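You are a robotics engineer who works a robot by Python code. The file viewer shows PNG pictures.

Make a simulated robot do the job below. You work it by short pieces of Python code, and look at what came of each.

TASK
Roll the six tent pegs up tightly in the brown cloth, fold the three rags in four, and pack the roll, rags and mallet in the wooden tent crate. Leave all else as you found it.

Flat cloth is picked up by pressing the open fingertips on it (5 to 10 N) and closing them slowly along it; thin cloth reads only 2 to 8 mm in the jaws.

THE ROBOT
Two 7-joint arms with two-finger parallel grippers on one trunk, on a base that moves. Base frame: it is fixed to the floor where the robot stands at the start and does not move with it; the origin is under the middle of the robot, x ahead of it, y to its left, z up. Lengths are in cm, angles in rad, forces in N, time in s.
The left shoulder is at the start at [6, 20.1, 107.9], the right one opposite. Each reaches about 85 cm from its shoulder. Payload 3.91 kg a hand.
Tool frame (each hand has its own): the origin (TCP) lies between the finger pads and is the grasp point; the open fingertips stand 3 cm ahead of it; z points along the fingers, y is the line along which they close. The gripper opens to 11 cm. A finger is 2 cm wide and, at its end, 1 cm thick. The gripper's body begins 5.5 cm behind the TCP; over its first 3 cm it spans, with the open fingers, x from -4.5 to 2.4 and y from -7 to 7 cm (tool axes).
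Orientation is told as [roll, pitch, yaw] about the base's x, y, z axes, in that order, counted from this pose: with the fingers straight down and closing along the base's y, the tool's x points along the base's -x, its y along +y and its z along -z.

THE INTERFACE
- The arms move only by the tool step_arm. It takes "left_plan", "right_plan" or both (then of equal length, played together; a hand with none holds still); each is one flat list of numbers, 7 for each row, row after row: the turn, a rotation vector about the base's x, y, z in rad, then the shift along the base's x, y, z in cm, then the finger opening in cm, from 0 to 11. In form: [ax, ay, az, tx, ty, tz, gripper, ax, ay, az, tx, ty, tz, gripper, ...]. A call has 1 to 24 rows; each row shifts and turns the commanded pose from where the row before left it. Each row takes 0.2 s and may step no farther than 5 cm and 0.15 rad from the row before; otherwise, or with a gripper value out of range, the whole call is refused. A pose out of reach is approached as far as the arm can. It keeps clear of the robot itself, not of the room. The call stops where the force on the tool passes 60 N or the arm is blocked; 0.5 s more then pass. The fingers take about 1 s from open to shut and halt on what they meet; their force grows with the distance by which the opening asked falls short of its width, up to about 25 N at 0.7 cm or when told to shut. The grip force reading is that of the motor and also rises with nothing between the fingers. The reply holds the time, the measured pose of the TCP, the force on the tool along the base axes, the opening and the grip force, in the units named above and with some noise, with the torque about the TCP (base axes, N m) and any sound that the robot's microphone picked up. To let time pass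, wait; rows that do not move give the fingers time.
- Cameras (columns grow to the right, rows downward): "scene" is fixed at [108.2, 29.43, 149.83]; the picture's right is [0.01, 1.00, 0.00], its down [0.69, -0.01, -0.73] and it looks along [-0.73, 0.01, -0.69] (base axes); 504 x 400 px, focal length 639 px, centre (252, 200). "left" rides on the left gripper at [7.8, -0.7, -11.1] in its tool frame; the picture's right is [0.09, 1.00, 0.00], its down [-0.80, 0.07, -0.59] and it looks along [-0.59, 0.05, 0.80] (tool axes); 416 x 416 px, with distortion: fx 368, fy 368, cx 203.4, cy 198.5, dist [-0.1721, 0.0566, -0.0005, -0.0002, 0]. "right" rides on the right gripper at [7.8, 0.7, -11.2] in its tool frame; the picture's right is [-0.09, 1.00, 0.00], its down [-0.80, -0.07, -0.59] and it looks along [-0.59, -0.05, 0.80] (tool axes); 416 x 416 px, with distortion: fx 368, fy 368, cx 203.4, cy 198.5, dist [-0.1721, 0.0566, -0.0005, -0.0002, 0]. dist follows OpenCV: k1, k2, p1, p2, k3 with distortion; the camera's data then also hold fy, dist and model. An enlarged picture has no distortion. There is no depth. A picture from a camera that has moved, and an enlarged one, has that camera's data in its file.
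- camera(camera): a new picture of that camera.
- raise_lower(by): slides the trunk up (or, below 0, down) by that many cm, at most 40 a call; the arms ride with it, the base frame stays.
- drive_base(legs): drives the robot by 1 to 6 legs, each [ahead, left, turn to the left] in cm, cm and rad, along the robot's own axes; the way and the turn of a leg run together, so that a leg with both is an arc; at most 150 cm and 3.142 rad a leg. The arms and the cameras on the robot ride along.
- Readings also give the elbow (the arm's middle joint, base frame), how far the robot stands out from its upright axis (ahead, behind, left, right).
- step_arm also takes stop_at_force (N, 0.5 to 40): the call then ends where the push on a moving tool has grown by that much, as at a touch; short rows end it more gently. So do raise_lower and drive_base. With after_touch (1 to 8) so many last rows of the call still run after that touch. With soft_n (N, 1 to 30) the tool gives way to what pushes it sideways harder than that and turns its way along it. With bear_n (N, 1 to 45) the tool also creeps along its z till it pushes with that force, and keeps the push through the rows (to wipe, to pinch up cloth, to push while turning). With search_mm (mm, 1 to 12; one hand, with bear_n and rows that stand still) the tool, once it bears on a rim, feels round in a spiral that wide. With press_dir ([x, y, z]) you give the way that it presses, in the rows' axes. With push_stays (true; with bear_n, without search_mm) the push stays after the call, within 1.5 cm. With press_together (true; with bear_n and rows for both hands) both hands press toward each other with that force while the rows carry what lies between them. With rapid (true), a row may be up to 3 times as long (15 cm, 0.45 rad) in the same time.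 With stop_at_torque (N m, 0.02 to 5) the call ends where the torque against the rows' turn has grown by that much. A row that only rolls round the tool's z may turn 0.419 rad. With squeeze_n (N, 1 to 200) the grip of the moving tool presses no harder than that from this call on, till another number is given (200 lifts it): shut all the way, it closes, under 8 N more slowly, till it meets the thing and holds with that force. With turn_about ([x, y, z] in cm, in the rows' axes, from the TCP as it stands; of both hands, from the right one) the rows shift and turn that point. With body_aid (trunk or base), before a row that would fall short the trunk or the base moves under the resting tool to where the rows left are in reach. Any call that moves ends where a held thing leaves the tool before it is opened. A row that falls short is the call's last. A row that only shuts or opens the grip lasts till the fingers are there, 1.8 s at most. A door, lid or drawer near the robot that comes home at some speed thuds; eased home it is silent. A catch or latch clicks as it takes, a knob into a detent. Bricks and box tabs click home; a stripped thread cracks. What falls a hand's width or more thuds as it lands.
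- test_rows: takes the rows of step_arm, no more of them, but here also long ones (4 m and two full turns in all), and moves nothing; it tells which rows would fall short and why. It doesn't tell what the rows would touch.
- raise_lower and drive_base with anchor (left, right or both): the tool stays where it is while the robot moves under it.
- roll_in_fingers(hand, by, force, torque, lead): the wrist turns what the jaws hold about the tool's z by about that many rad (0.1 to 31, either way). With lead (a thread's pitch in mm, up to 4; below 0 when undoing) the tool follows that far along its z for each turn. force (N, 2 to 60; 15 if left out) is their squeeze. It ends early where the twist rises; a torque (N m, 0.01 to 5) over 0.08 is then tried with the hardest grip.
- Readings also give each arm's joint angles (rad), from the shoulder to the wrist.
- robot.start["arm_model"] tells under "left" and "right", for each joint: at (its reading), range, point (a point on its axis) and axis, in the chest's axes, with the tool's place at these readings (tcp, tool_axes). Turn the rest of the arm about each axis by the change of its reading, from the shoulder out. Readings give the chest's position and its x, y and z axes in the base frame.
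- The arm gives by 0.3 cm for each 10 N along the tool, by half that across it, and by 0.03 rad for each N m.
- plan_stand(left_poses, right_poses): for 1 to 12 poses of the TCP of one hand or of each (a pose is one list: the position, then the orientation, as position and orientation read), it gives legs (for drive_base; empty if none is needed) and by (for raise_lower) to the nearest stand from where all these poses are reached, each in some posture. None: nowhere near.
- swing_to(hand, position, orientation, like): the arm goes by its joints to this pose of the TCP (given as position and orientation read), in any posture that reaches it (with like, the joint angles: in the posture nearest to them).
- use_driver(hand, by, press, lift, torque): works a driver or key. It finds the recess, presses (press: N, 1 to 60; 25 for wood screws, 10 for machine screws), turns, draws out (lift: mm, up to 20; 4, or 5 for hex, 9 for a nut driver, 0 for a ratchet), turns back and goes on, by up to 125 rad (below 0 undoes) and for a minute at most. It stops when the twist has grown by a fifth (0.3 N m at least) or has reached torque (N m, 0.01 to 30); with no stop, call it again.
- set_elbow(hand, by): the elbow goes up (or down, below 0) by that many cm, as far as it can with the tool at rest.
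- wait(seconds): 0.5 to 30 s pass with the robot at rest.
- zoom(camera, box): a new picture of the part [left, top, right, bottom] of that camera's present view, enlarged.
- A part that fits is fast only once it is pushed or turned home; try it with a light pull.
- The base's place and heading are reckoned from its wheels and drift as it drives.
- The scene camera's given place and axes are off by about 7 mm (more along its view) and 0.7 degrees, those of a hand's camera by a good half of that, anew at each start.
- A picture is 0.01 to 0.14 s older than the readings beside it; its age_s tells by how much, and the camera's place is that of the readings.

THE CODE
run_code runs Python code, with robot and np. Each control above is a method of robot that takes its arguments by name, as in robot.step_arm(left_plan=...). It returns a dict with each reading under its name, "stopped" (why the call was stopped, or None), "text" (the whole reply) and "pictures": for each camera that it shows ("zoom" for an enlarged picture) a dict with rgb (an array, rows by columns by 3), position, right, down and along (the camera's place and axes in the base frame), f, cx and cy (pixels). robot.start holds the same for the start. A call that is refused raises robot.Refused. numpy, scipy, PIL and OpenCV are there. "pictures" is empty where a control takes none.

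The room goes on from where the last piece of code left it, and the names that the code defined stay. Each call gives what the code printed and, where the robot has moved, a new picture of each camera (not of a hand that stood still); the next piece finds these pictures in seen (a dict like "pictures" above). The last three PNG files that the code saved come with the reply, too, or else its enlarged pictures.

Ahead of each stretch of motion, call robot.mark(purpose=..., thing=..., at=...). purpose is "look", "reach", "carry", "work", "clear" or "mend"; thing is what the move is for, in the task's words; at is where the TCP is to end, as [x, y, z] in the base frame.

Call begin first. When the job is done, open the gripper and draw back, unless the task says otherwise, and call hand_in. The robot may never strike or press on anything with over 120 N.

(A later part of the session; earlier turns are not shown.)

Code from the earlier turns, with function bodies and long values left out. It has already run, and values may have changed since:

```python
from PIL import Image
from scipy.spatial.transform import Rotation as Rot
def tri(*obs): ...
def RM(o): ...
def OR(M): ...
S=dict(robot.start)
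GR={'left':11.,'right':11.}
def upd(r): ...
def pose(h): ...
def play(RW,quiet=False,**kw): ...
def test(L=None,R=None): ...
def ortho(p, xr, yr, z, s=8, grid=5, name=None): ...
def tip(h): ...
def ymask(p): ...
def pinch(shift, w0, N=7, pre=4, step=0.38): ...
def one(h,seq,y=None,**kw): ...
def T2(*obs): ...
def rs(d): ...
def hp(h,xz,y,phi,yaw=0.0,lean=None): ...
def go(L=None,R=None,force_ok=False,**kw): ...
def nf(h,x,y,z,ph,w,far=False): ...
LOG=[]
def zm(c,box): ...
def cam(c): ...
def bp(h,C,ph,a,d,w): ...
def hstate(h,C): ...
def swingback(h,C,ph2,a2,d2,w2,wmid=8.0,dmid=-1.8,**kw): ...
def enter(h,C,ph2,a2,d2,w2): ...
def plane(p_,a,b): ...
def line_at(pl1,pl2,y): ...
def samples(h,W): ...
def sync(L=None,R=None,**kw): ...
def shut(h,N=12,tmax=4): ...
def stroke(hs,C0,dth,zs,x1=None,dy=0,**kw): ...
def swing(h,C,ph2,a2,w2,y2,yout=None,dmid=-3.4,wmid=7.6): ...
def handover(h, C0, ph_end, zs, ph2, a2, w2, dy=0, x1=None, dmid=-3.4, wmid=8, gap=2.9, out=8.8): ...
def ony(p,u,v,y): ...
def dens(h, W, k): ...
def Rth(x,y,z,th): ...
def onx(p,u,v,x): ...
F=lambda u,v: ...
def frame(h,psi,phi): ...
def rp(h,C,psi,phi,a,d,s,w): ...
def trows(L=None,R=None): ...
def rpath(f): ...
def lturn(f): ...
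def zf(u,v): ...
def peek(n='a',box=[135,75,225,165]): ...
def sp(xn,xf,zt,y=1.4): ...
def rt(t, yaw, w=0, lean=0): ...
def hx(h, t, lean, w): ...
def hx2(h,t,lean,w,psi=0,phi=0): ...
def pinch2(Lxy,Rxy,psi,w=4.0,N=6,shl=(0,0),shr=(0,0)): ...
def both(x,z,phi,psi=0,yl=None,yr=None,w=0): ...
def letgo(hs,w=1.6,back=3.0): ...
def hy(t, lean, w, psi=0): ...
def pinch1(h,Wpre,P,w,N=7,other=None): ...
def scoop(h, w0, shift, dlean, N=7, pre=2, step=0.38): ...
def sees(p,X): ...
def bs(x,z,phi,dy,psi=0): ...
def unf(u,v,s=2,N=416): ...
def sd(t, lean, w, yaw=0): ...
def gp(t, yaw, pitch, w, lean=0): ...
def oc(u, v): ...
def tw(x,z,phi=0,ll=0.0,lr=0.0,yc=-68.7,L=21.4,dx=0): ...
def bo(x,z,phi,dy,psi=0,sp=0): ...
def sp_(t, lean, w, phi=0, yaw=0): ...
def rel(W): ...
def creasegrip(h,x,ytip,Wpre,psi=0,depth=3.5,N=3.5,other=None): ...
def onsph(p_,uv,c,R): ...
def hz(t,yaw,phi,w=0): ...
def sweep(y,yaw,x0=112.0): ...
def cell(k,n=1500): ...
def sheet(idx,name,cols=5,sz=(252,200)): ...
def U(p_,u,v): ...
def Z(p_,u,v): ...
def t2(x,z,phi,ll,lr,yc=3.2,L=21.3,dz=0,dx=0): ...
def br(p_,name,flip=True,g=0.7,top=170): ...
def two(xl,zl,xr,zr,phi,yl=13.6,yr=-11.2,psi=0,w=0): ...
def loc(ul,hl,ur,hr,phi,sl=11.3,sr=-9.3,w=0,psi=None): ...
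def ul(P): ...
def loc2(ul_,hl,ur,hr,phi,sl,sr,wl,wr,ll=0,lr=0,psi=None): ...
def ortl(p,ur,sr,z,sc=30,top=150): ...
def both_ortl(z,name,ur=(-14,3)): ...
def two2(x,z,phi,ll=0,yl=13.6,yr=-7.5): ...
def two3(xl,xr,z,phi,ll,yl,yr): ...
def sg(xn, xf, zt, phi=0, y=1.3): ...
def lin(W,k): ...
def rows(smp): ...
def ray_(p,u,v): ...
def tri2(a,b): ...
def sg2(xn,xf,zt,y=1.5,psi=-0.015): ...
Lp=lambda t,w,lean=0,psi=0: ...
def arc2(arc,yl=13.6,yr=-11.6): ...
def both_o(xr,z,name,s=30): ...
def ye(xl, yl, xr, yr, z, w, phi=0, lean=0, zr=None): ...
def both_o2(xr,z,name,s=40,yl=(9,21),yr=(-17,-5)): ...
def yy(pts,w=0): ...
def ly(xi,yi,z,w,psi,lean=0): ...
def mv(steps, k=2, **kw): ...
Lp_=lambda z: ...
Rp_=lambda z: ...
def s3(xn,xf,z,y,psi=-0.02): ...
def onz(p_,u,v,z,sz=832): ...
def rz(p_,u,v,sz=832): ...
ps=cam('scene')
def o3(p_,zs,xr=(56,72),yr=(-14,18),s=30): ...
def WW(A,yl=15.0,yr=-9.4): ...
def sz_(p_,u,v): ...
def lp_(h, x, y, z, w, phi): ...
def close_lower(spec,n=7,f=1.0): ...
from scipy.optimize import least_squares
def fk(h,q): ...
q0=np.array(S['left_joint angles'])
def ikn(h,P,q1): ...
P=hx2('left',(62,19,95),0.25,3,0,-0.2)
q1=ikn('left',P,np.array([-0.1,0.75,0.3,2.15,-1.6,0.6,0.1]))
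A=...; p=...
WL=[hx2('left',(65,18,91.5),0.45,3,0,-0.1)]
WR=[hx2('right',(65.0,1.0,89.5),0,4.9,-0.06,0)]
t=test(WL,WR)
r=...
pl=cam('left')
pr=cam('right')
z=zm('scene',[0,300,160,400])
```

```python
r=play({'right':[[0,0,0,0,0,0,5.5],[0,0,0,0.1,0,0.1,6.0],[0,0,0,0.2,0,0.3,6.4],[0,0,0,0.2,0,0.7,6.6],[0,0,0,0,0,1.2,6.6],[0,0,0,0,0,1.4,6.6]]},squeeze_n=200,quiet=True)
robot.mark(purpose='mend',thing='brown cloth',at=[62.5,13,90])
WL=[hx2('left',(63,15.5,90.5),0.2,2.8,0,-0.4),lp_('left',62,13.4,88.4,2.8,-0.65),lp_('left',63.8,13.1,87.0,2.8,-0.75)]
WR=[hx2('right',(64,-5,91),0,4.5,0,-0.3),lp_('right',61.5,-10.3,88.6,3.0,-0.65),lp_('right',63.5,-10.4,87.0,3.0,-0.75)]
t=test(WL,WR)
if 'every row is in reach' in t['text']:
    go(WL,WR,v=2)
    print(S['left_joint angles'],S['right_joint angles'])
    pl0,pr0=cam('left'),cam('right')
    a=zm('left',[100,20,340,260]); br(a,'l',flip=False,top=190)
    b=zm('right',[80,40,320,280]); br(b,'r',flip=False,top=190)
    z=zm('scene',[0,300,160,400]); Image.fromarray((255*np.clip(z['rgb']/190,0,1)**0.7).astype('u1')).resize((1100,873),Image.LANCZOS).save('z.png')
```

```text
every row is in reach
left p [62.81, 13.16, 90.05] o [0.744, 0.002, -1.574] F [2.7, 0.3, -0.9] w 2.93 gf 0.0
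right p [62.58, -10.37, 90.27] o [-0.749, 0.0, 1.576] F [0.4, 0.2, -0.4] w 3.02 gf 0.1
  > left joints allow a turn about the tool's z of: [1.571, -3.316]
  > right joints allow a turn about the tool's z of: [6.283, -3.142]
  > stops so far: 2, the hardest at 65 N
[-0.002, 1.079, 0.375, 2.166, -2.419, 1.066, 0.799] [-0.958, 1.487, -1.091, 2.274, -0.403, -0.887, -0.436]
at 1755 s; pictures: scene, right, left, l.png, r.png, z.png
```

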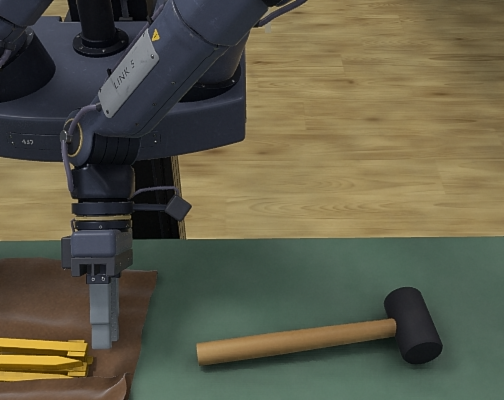

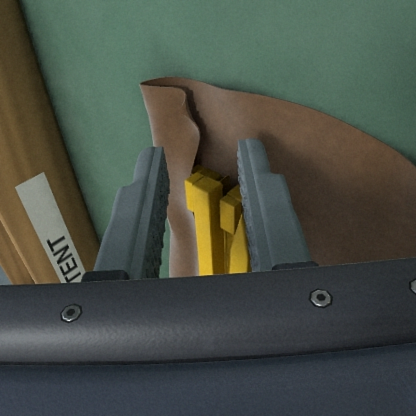

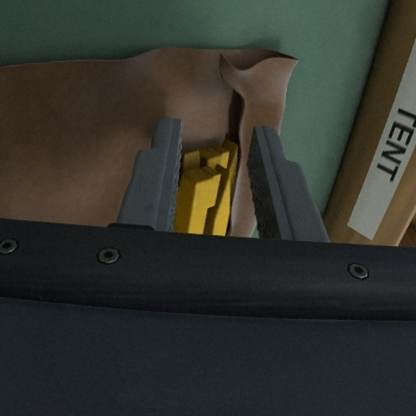

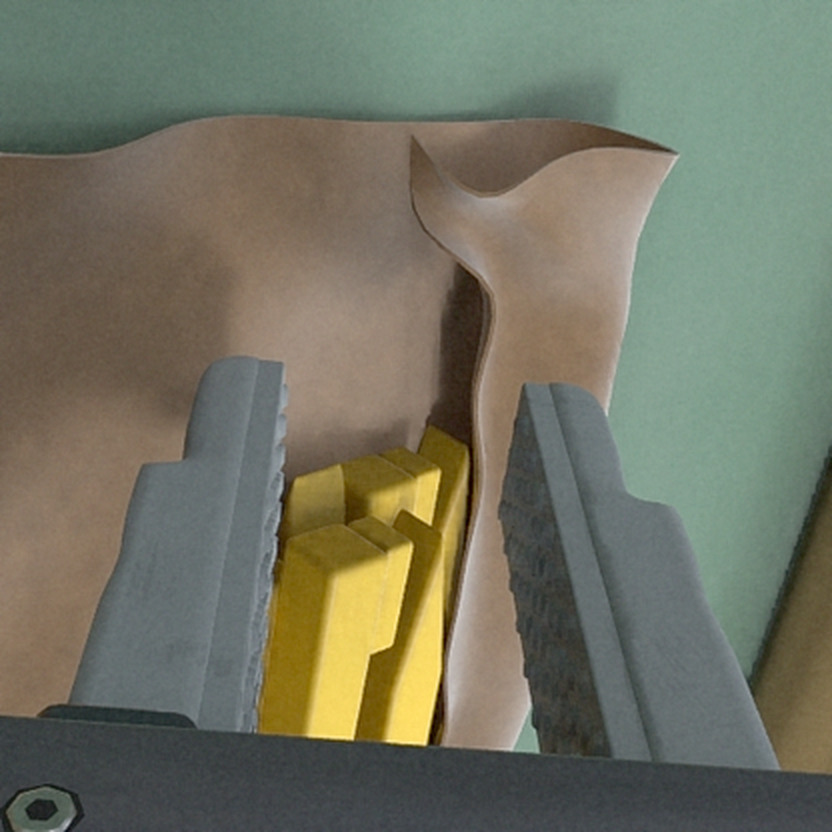

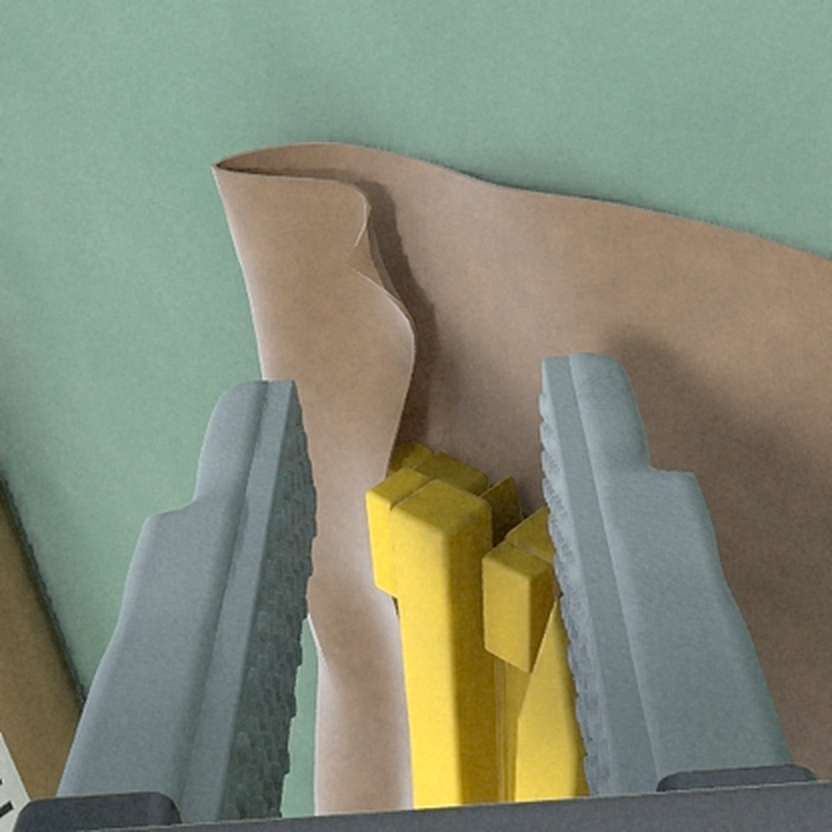

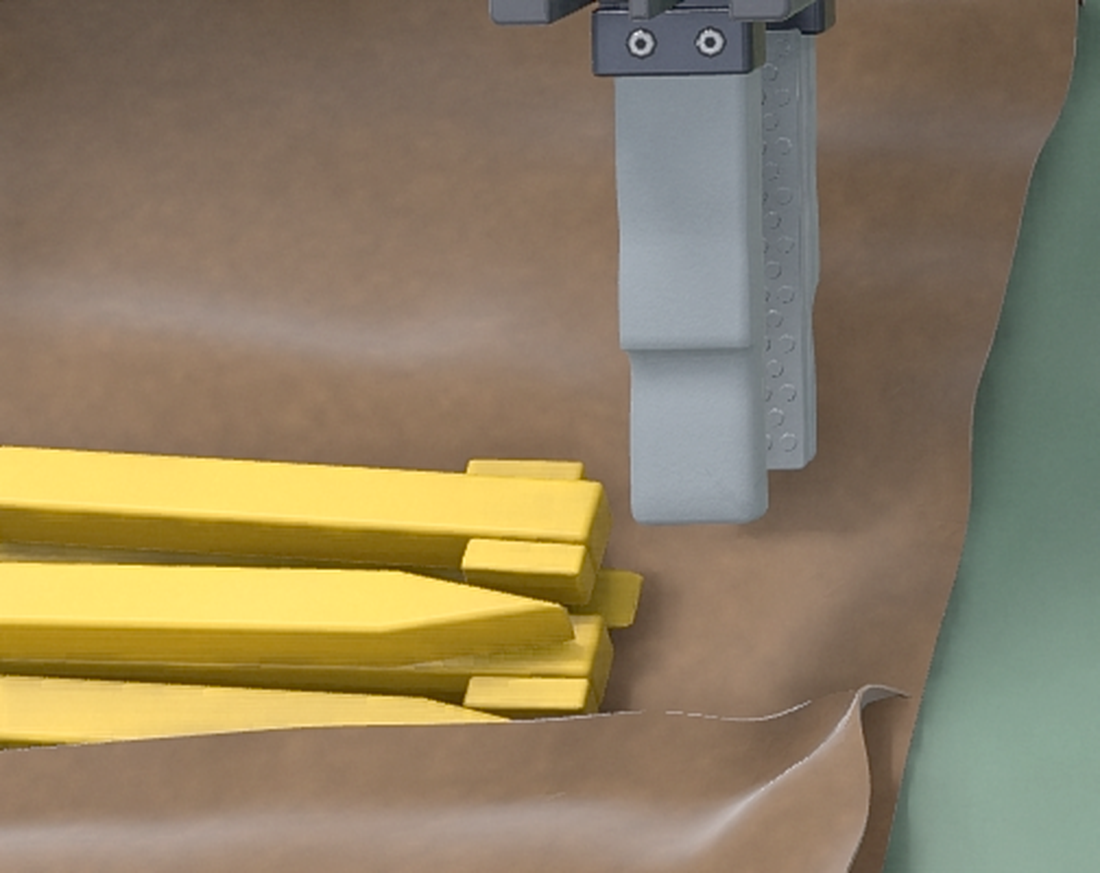

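```python
for n_,(u1,v1),(u2,v2) in [('corner',(412,136),(907,695)),('in1',(490,295),(760,718)),('in2',(478,400),(650,712))]:
    X,e=tri(rz(a,u1,v1),sz_(z,u2,v2));print('L',n_,np.round(X,2),e)
for n_,(u1,v1) in [('fold',(368,205)),('edge',(413,335)),('edge2',(400,430)),('shadow',(437,330)),('bend',(213,165))]:
    print('R',n_,onz(b,u1,v1,85.3),onz(b,u1,v1,86.0),onz(b,u1,v1,86.6))
b2=zm('right',[130,70,230,170]); br(b2,'r',flip=False,top=190)
WL=[lp_('left',66.3,12.9,86.05,2.8,-0.68)];WR=[lp_('right',65.4,-10.4,86.0,3.0,-0.62)]
t=test(WL,WR)
```

```text
L corner [67.21 16.3  85.11] [0.2, 0.2]
L in1 [68.22 14.1  86.14] [0.21, 0.21]
L in2 [68.17 12.35 86.28] [0.16, 0.16]
R fold [ 68.25 -11.76  85.3 ] [ 67.48 -12.15  86.  ] [ 66.83 -12.48  86.6 ]
R edge [67.55 -9.72 85.3 ] [ 66.83 -10.22  86.  ] [ 66.21 -10.65  86.6 ]
R edge2 [68.13 -7.72 85.3 ] [67.37 -8.34 86.  ] [66.72 -8.86 86.6 ]
R shadow [67.   -9.96 85.3 ] [ 66.3  -10.44  86.  ] [ 65.71 -10.86  86.6 ]
R bend [ 72.09 -11.74  85.3 ] [ 71.1  -12.13  86.  ] [ 70.26 -12.46  86.6 ]
every row is in reach
at 1755 s; pictures: scene, r.png
```

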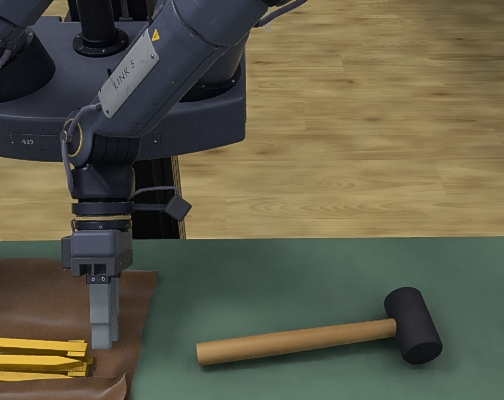

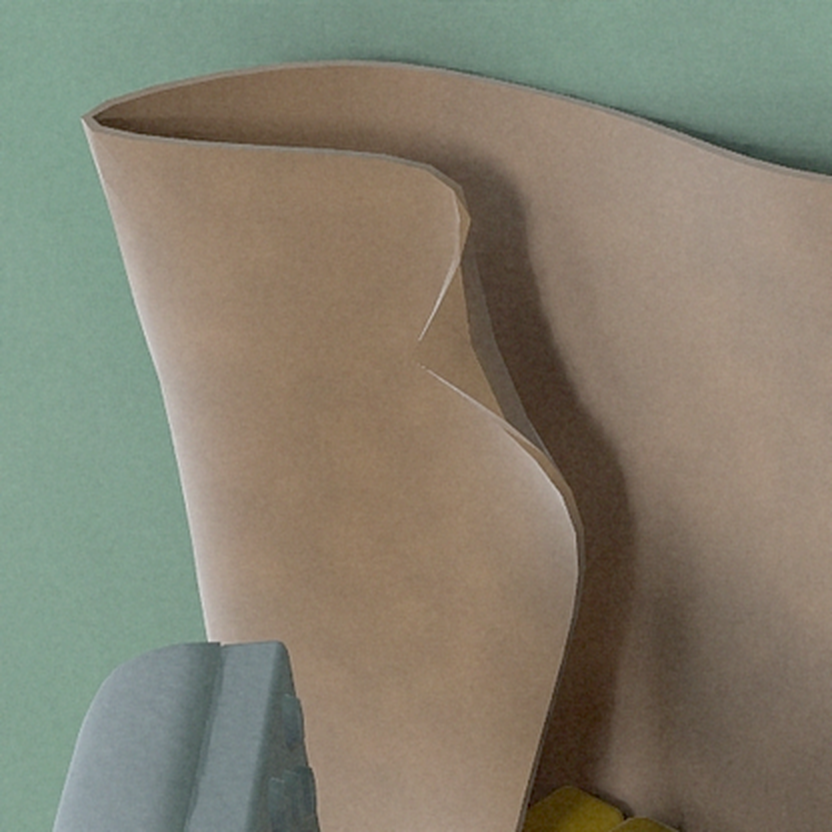

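```python
WL=[lp_('left',66.3,12.9,86.05,2.8,-0.68),lp_('left',67.5,12.8,85.95,2.8,-0.66),lp_('left',68.5,12.8,85.93,2.8,-0.66),lp_('left',69.6,12.8,85.95,2.8,-0.66)]
WR=[lp_('right',65.2,-9.9,86.05,3.0,-0.6),lp_('right',66.2,-9.6,85.82,3.0,-0.55),lp_('right',67.2,-9.6,85.8,3.0,-0.55),lp_('right',68.2,-9.6,85.85,3.0,-0.55)]
t=test(WL,WR)
if 'every row is in reach' in t['text']:
    r=go(WL,WR,v=0.45,stop_at_force=4.5)
    print(tip('left'),tip('right'))
    pl=cam('left');pr=cam('right')
    a=zm('left',[100,20,340,260]); br(a,'l',flip=False,top=190)
    b=zm('right',[80,40,320,280]); br(b,'r',flip=False,top=190)
    z=zm('scene',[0,300,160,400]); Image.fromarray((255*np.clip(z['rgb']/190,0,1)**0.7).astype('u1')).resize((1100,873),Image.LANCZOS).save('z.png')
```

```text
every row is in reach
left p [68.89, 12.81, 89.25] o [0.66, 0.005, -1.574] F [2.2, 0.5, -0.6] w 2.93 gf 0.0
right p [67.86, -9.6, 89.1] o [-0.557, -0.002, 1.569] F [0.1, 0.1, -0.5] w 3.02 gf 0.0
  > left joints allow a turn about the tool's z of: [2.269, -3.491]
  > right joints allow a turn about the tool's z of: [6.283, -3.491]
  > stops so far: 2, the hardest at 65 N
[70.729 12.816 86.88 ] [69.446 -9.598 86.553]
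at 1759 s; pictures: scene, right, left, l.png, r.png, z.png
```

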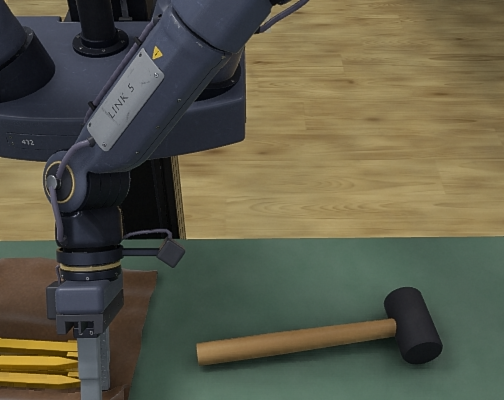

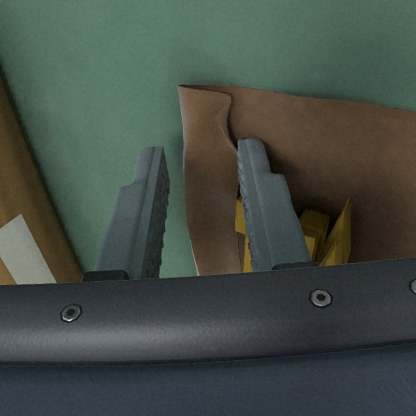

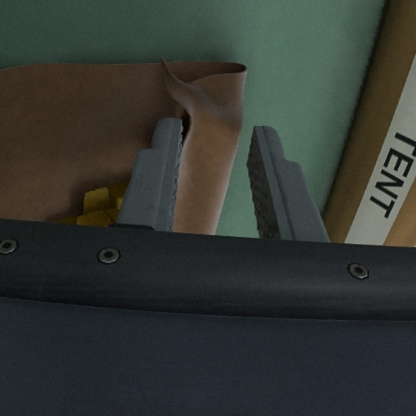

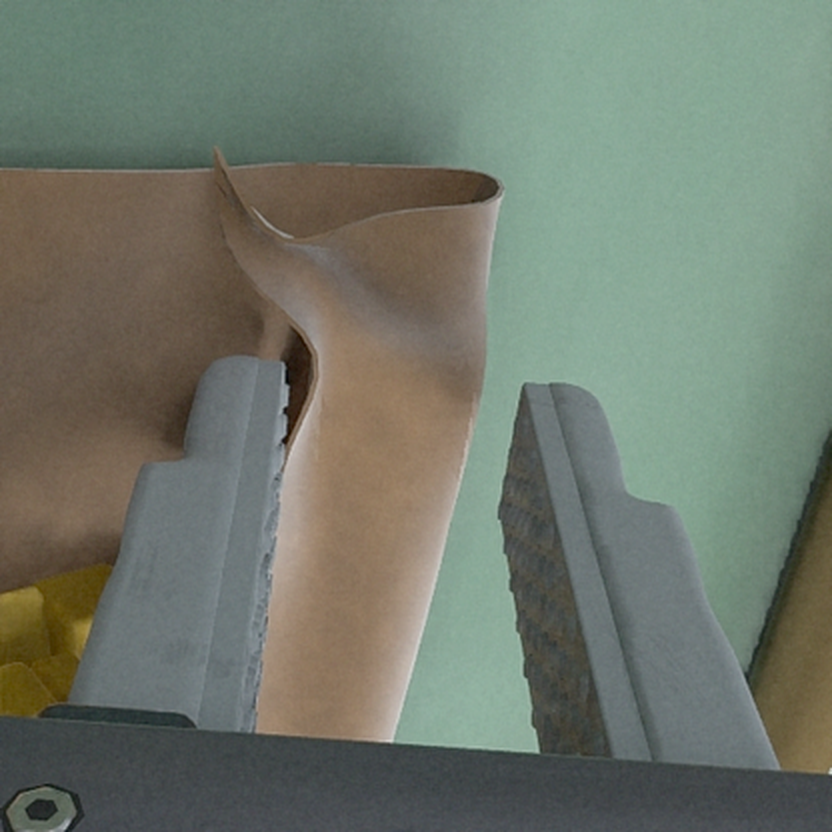

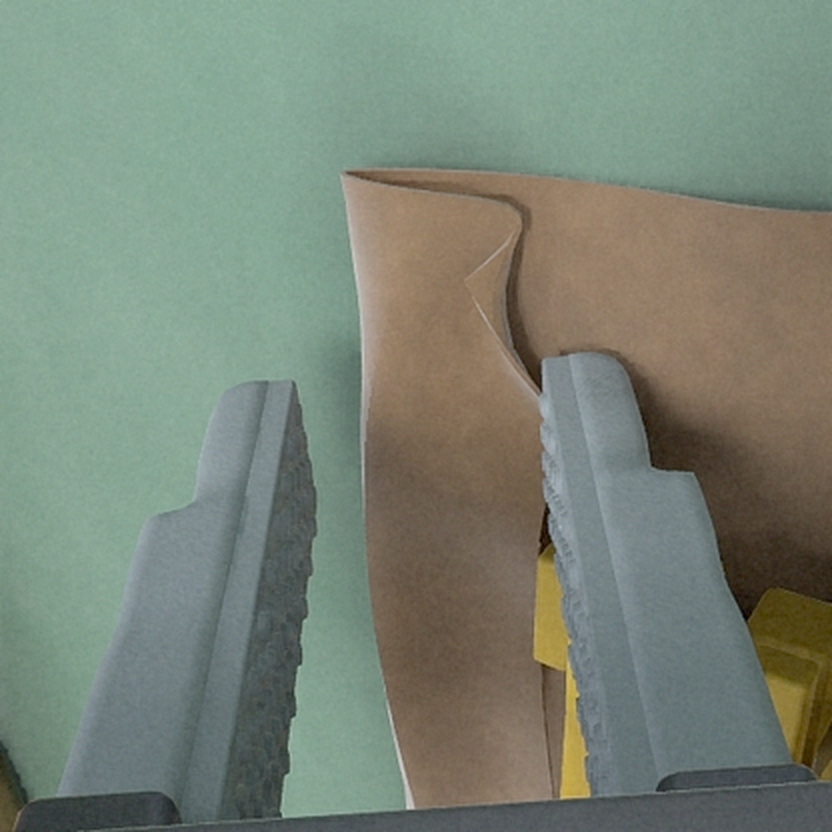

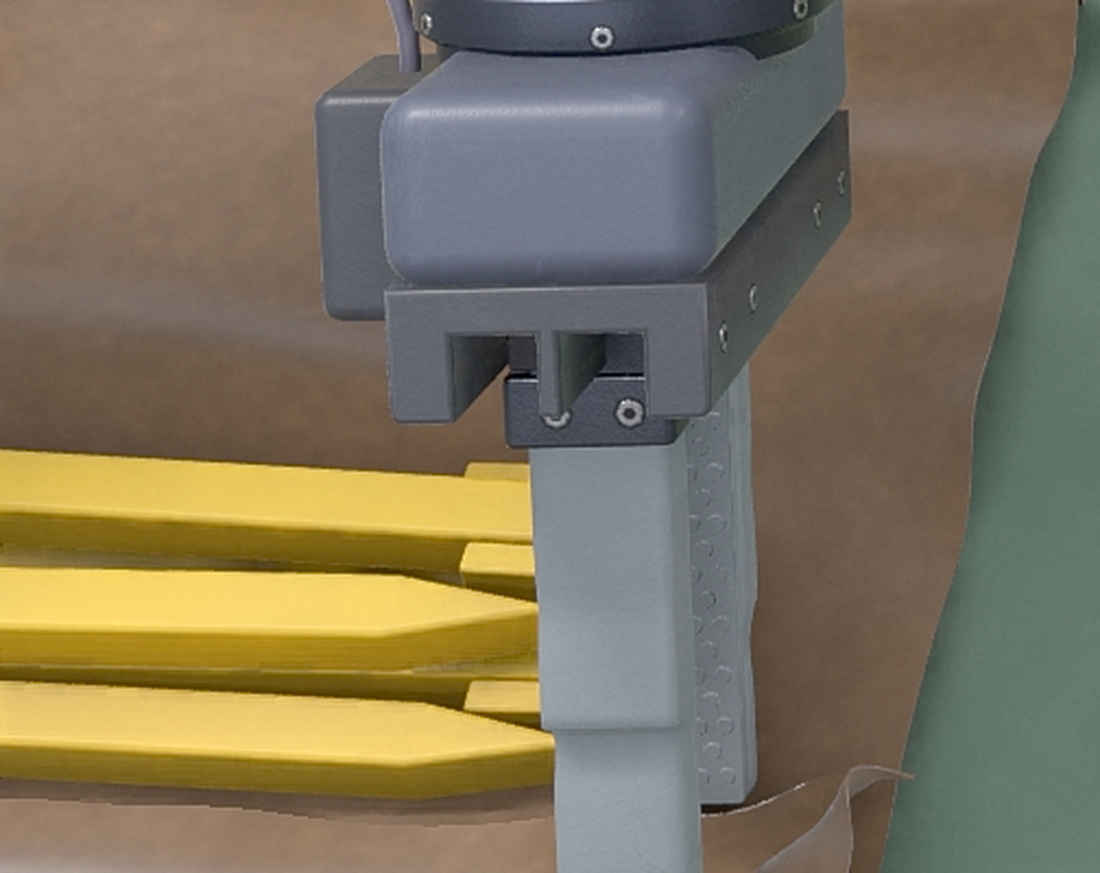

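```python
pl=cam('left'); pr=cam('right')
br(pl,'l.png'); br(pr,'r.png')
z=zm('scene',[120,60,330,230])
for h in ['left','right']: print(h,tip(h),pose(h))
```

```text
left [70.729 12.816 86.88 ] (array([68.89, 12.81, 89.25]), array([ 0.66 ,  0.005, -1.574]))
right [69.446 -9.598 86.553] (array([67.86, -9.6 , 89.1 ]), array([-0.557, -0.002,  1.569]))
at 1759 s; pictures: l.png.png, r.png.png
```

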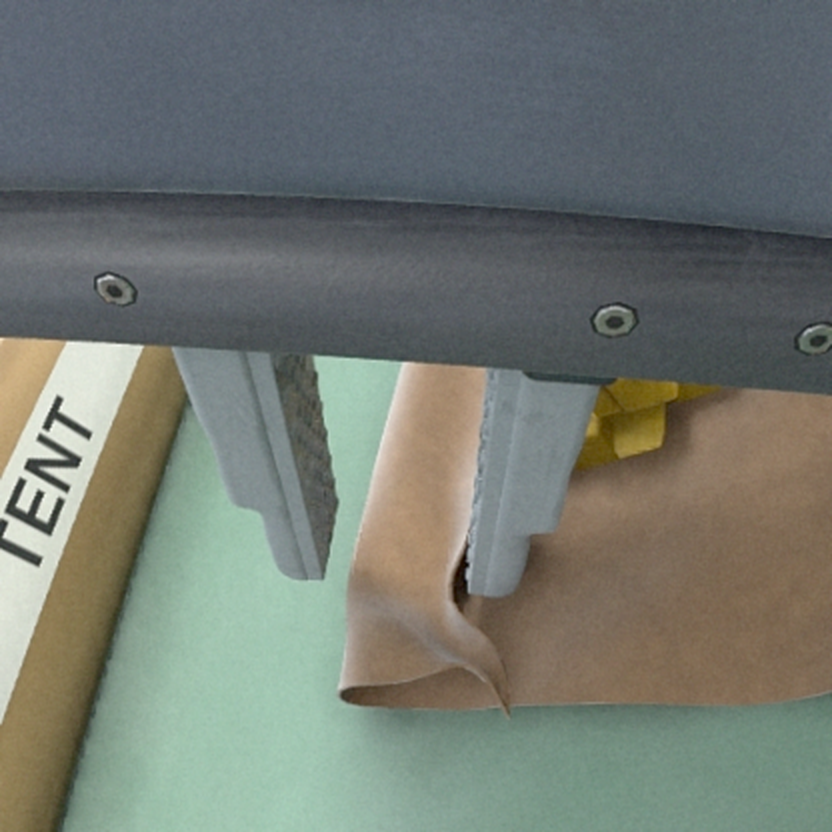

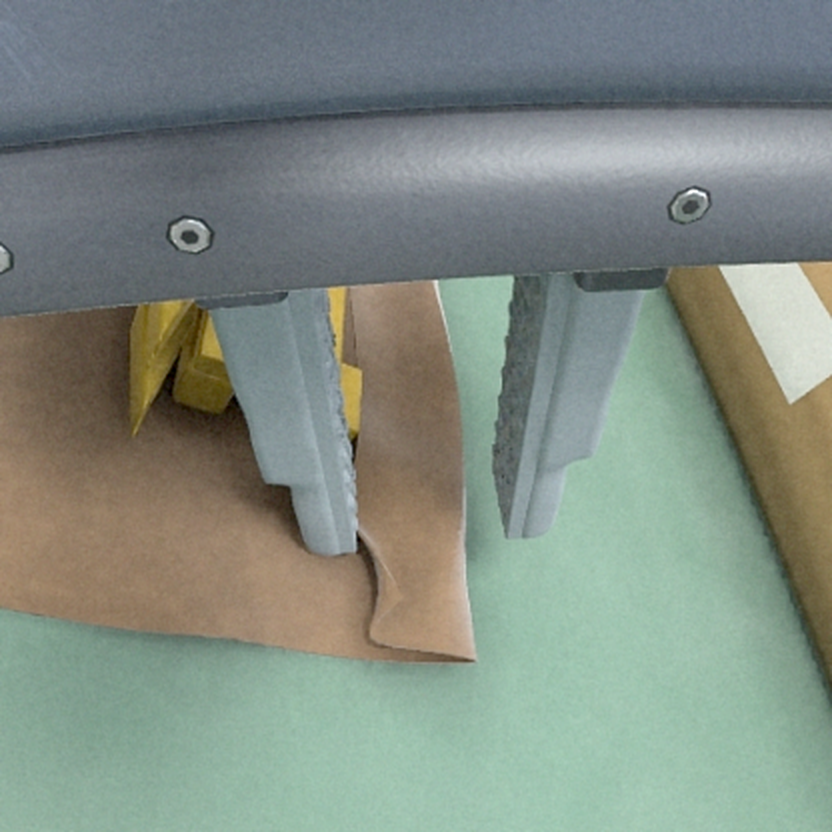

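```python
z=zm('scene',[60,40,280,215])
Image.fromarray(z['rgb'].astype('u1')).save('z.png')
s=cam('scene'); Image.fromarray(s['rgb'].astype('u1')).resize((1008,800),Image.LANCZOS).save('s.png')
```

```text
at 1759 s; pictures: z.png, s.png
```

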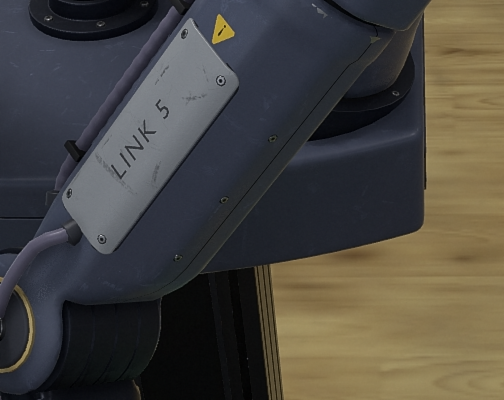

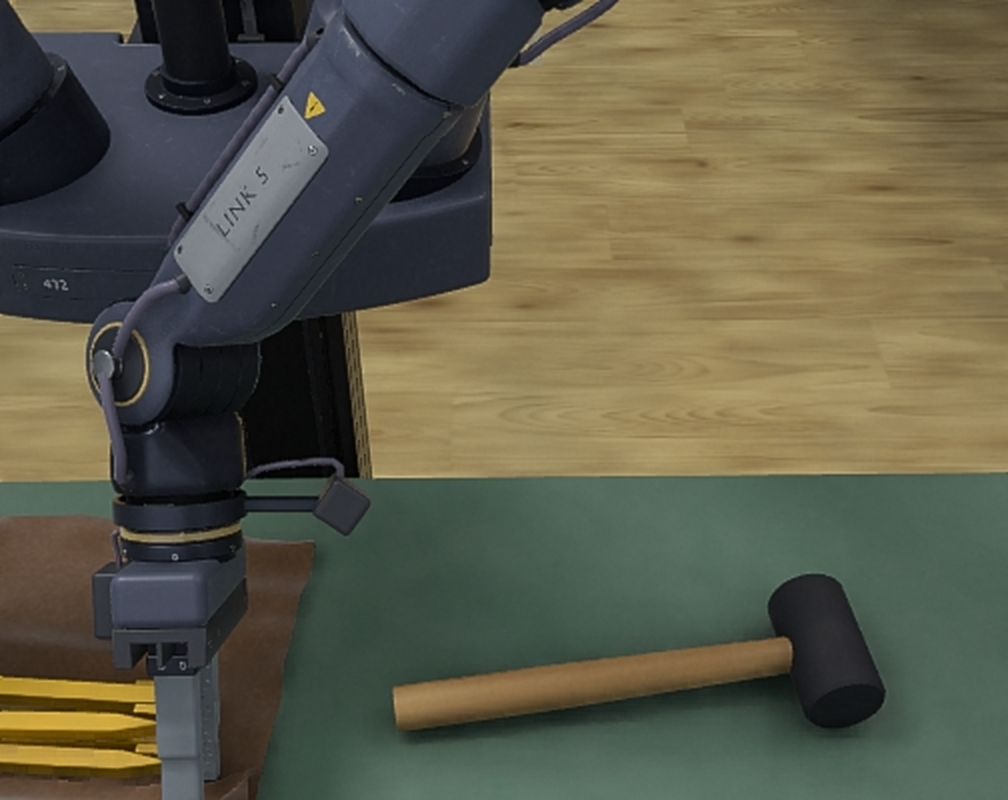

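```python
robot.mark(purpose='reach',thing='brown cloth, far edge',at=[68.0,12.8,88.3])
r=close_lower({'left':(2.85,-0.66),'right':(3.0,-0.55)},f=0.7)
if min(S['left_grasp_force'],S['right_grasp_force'])<12: r=play({'left':[[0]*7],'right':[[0]*7]},squeeze_n=20)
pl=cam('left'); pr=cam('right')
br(pl,'l',flip=False); br(pr,'r',flip=False)
print([ (c,t,p_.get('f'),p_.get('cx'),p_.get('cy')) for c,t,p_ in LOG[-14:]])
```

```text
left p [68.18, 12.82, 88.43] o [0.661, 0.002, -1.573] F [2.4, 0.5, -0.3] w 0.17 gf 24.7
right p [67.01, -9.61, 88.38] o [-0.552, 0.0, 1.569] F [0.2, 0.2, -0.6] w 0.17 gf 24.9
  > left joints allow a turn about the tool's z of: [2.094, -3.491]
  > right joints allow a turn about the tool's z of: [6.283, -3.491]
  > stops so far: 2, the hardest at 65 N
[('scene', 1755.4, 2012.1, 793.8, -230.0), ('right', 1755.4, 1478.5, 304.9, 530.6), ('left', 1758.6, 368.0, 203.4, 198.5), ('right', 1758.6, 368.0, 203.4, 198.5), ('left', 1758.6, 600.8, 178.0, 311.6), ('right', 1758.6, 606.6, 214.0, 276.2), ('scene', 1758.6, 2012.1, 793.8, -230.0), ('left', 1758.6, 368.0, 203.4, 198.5), ('right', 1758.6, 368.0, 203.4, 198.5), ('scene', 1758.6, 1503.0, 315.5, 329.4), ('scene', 1758.6, 1460.0, 439.4, 365.7), ('scene', 1758.6, 638.8, 252.0, 200.0), ('left', 1760.8, 368.0, 203.4, 198.5), ('right', 1760.8, 368.0, 203.4, 198.5)]
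at 1761 s; pictures: scene, right, left, l.png, r.png
```

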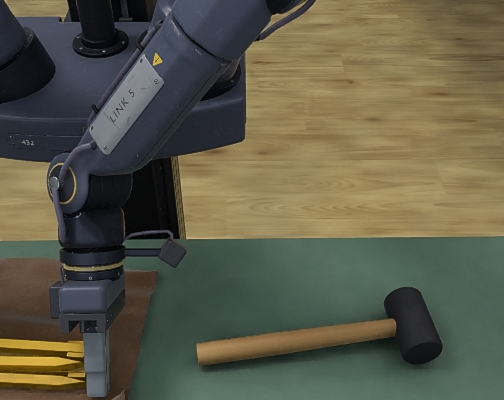

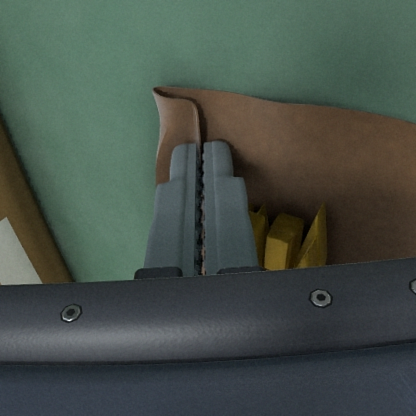

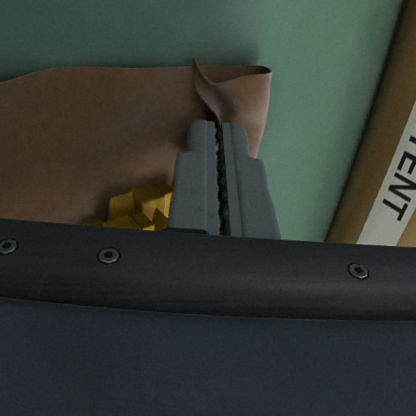

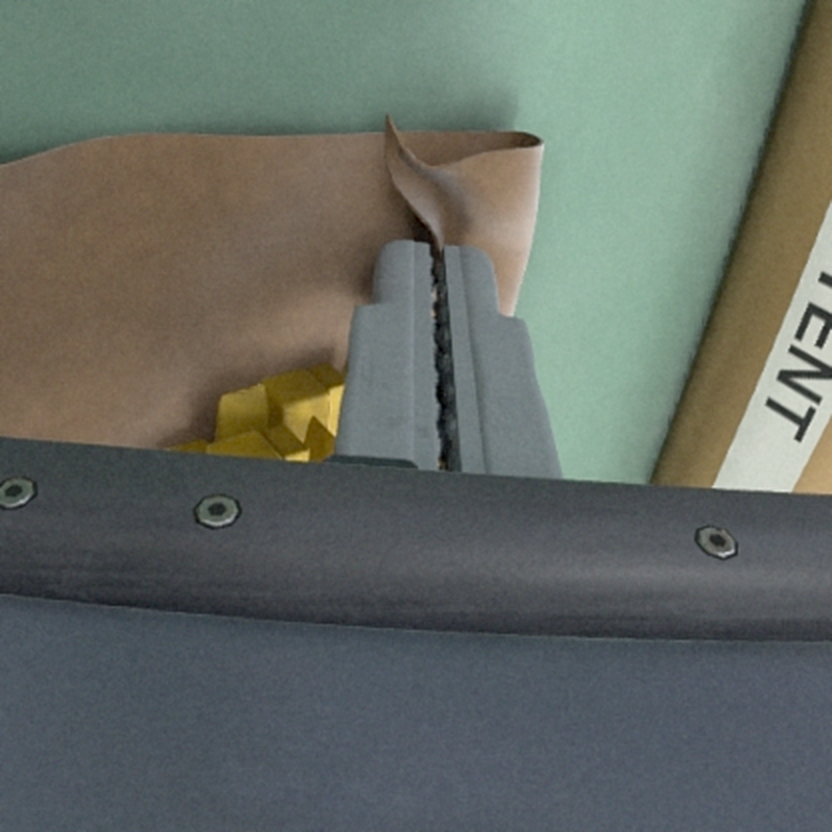

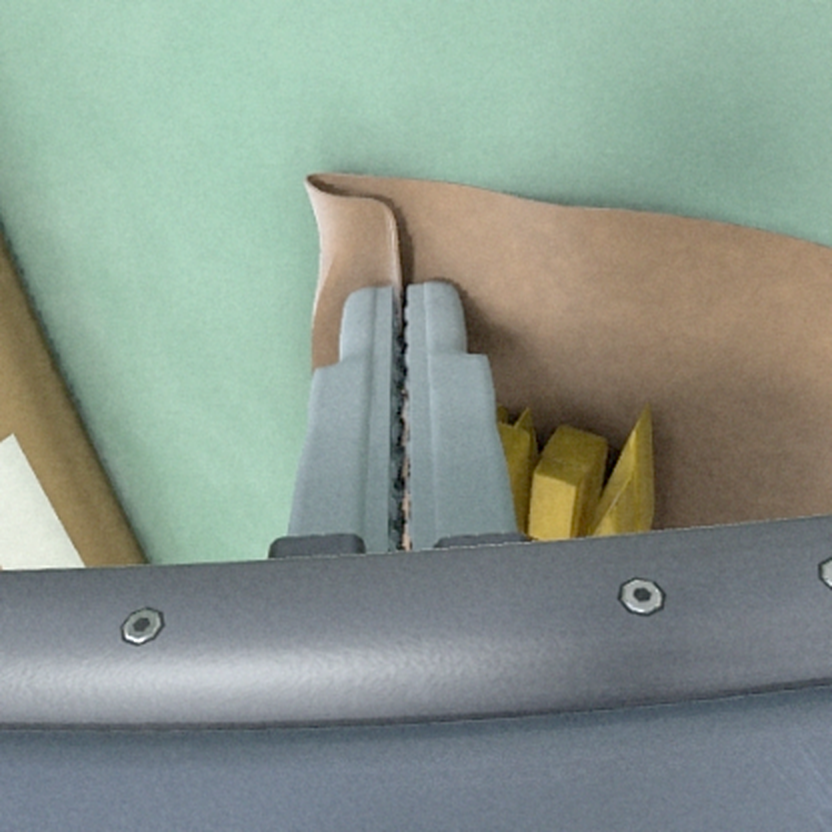

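```python
robot.mark(purpose='work',thing='brown cloth, far edge over the pegs',at=[64.5,13.1,91.4])
WL=[hx2('left',(70.1,12.9,87.8),0,0,0,-0.68),hx2('left',(69.2,13.1,89.3),0,0,0,-0.78),hx2('left',(67.4,13.2,89.5),0,0,0,-0.9)]
WR=[hx2('right',(68.9,-9.7,87.6),0,0,0,-0.62),hx2('right',(68.2,-9.8,89.1),0,0,0,-0.76),hx2('right',(66.6,-9.9,89.3),0,0,0,-0.9)]
t=test(WL,WR)
if 'every row is in reach' in t['text']:
    go(WL,WR,v=0.7,w=0.06)
def look():
    global pl,pr,ps
    pl=cam('left'); pr=cam('right')
    br(pl,'l',flip=False); br(pr,'r',flip=False)
    ps=zm('scene',[0,273,160,400]); Image.fromarray(ps['rgb'].astype('u1')).resize((1100,873),Image.LANCZOS).save('z.png')
    print(tip('left'),tip('right'))
look()
```

```text
every row is in reach
left p [64.94, 13.14, 91.29] o [0.899, 0.0, -1.573] F [3.1, 0.3, -1.2] w 0.17 gf 24.9
right p [64.2, -9.82, 91.11] o [-0.902, 0.004, 1.566] F [0.5, 0.2, -0.6] w 0.17 gf 25.2
  > left joints allow a turn about the tool's z of: [1.396, -2.967]
  > right joints allow a turn about the tool's z of: [6.283, -1.047]
  > stops so far: 2, the hardest at 65 N
[67.288 13.135 89.423] [66.554 -9.839 89.25 ]
at 1763 s; pictures: scene, right, left, l.png, r.png, z.png
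```

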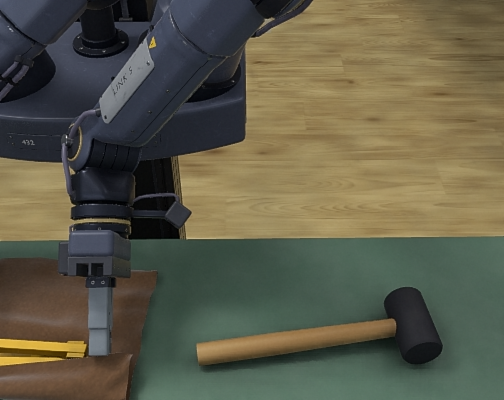

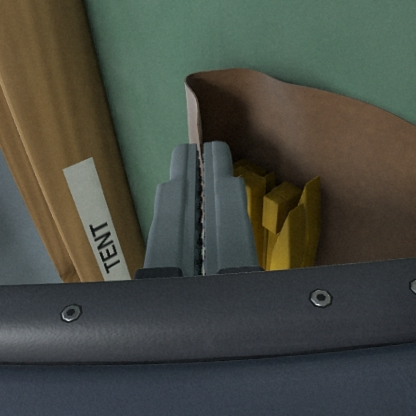

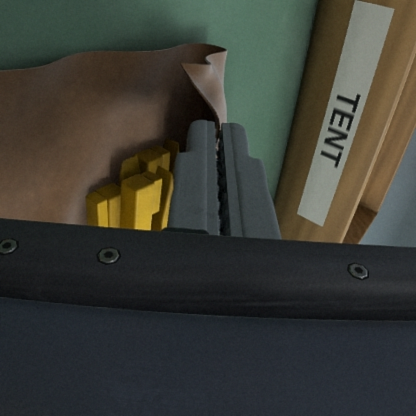

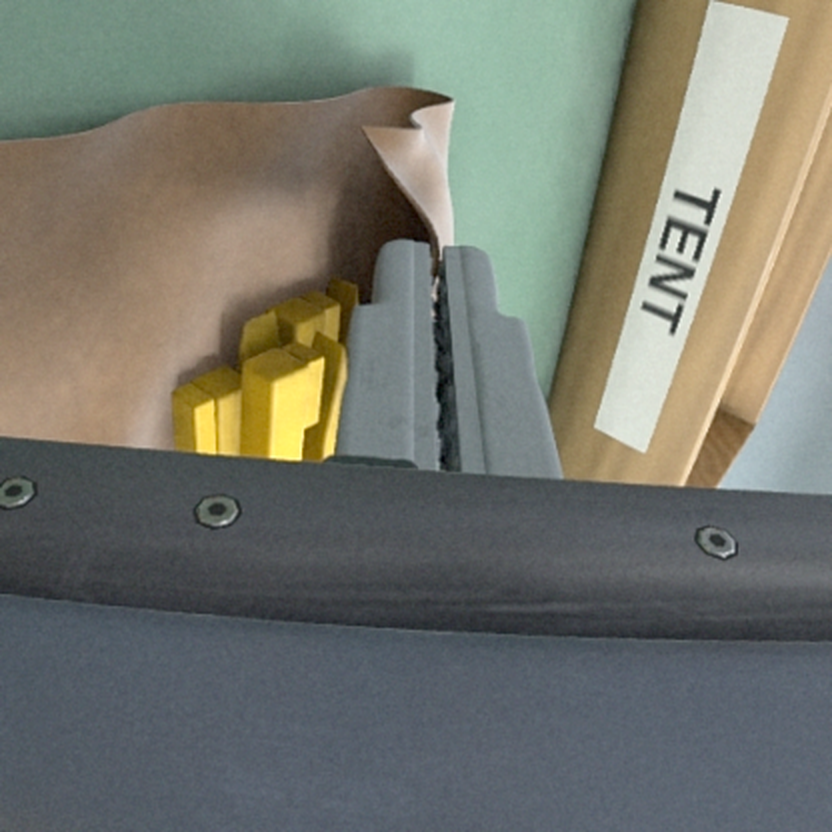

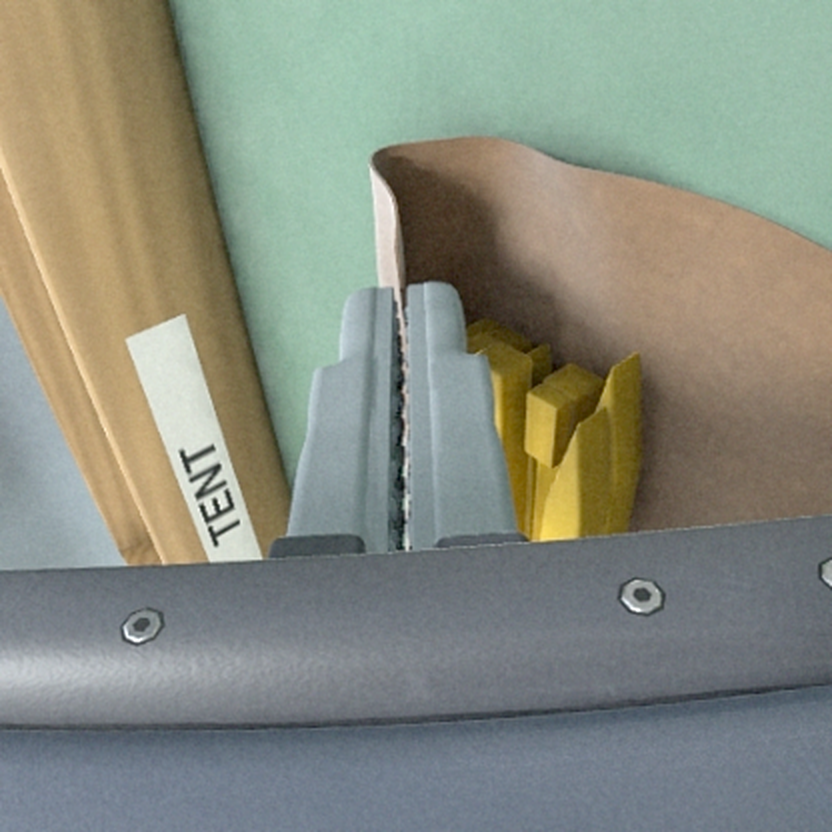

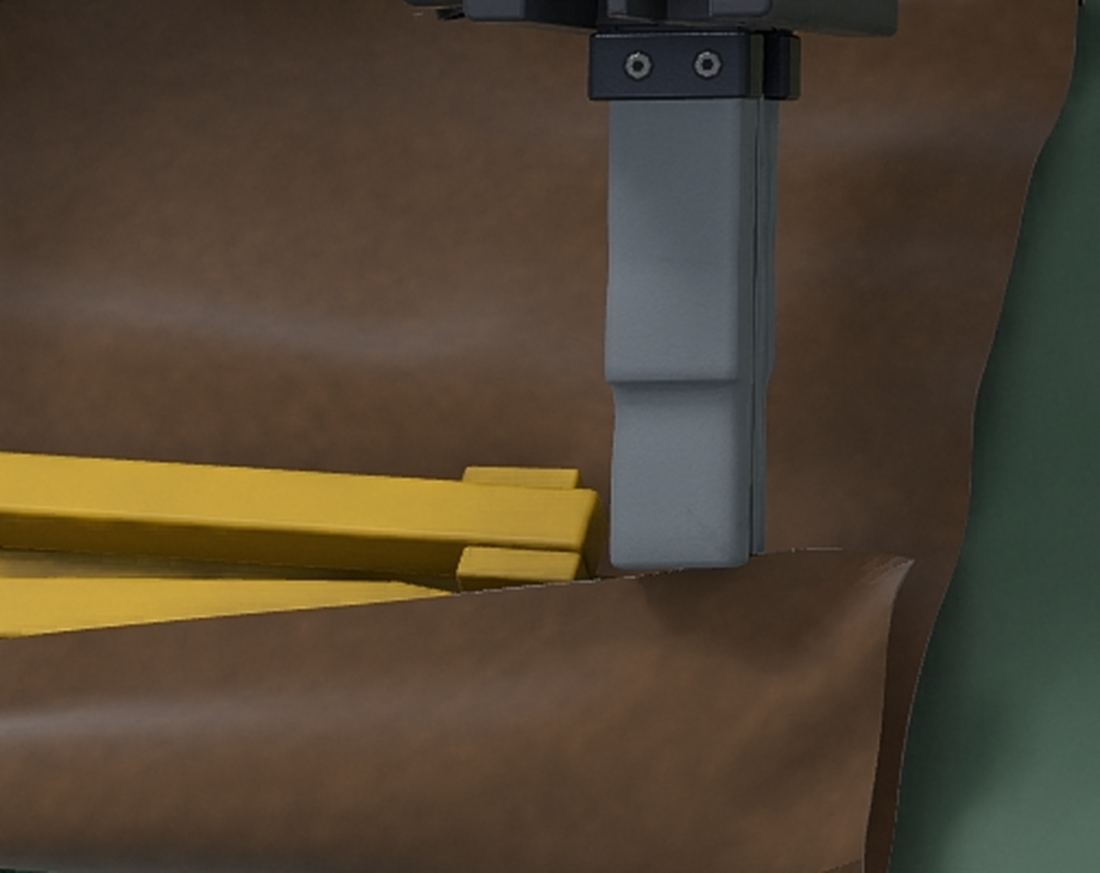

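```python
WL=[hx2('left',(66.2,13.45,89.2),0,0,0,-0.98),hx2('left',(65.2,13.5,88.6),0,0,0,-1.05)]
WR=[hx2('right',(65.5,-10.15,89.0),0,0,0,-0.98),hx2('right',(64.5,-10.2,88.5),0,0,0,-1.05)]
t=test(WL,WR)
if 'every row is in reach' in t['text']:
    go(WL,WR,v=0.4,w=0.04)
look()
```

```text
every row is in reach
left p [62.59, 13.55, 90.13] o [1.054, -0.003, -1.567] F [3.5, 0.0, -1.7] w 0.14 gf 25.3
right p [61.92, -10.24, 90.05] o [-1.045, -0.005, 1.573] F [0.3, 0.2, -0.3] w 0.17 gf 24.8
  > left joints allow a turn about the tool's z of: [0.873, -2.269]
  > right joints allow a turn about the tool's z of: [6.283, -0.524]
  > stops so far: 2, the hardest at 65 N
[65.198 13.555 88.648] [ 64.515 -10.227  88.544]
at 1765 s; pictures: scene, right, left, l.png, r.png, z.png
```

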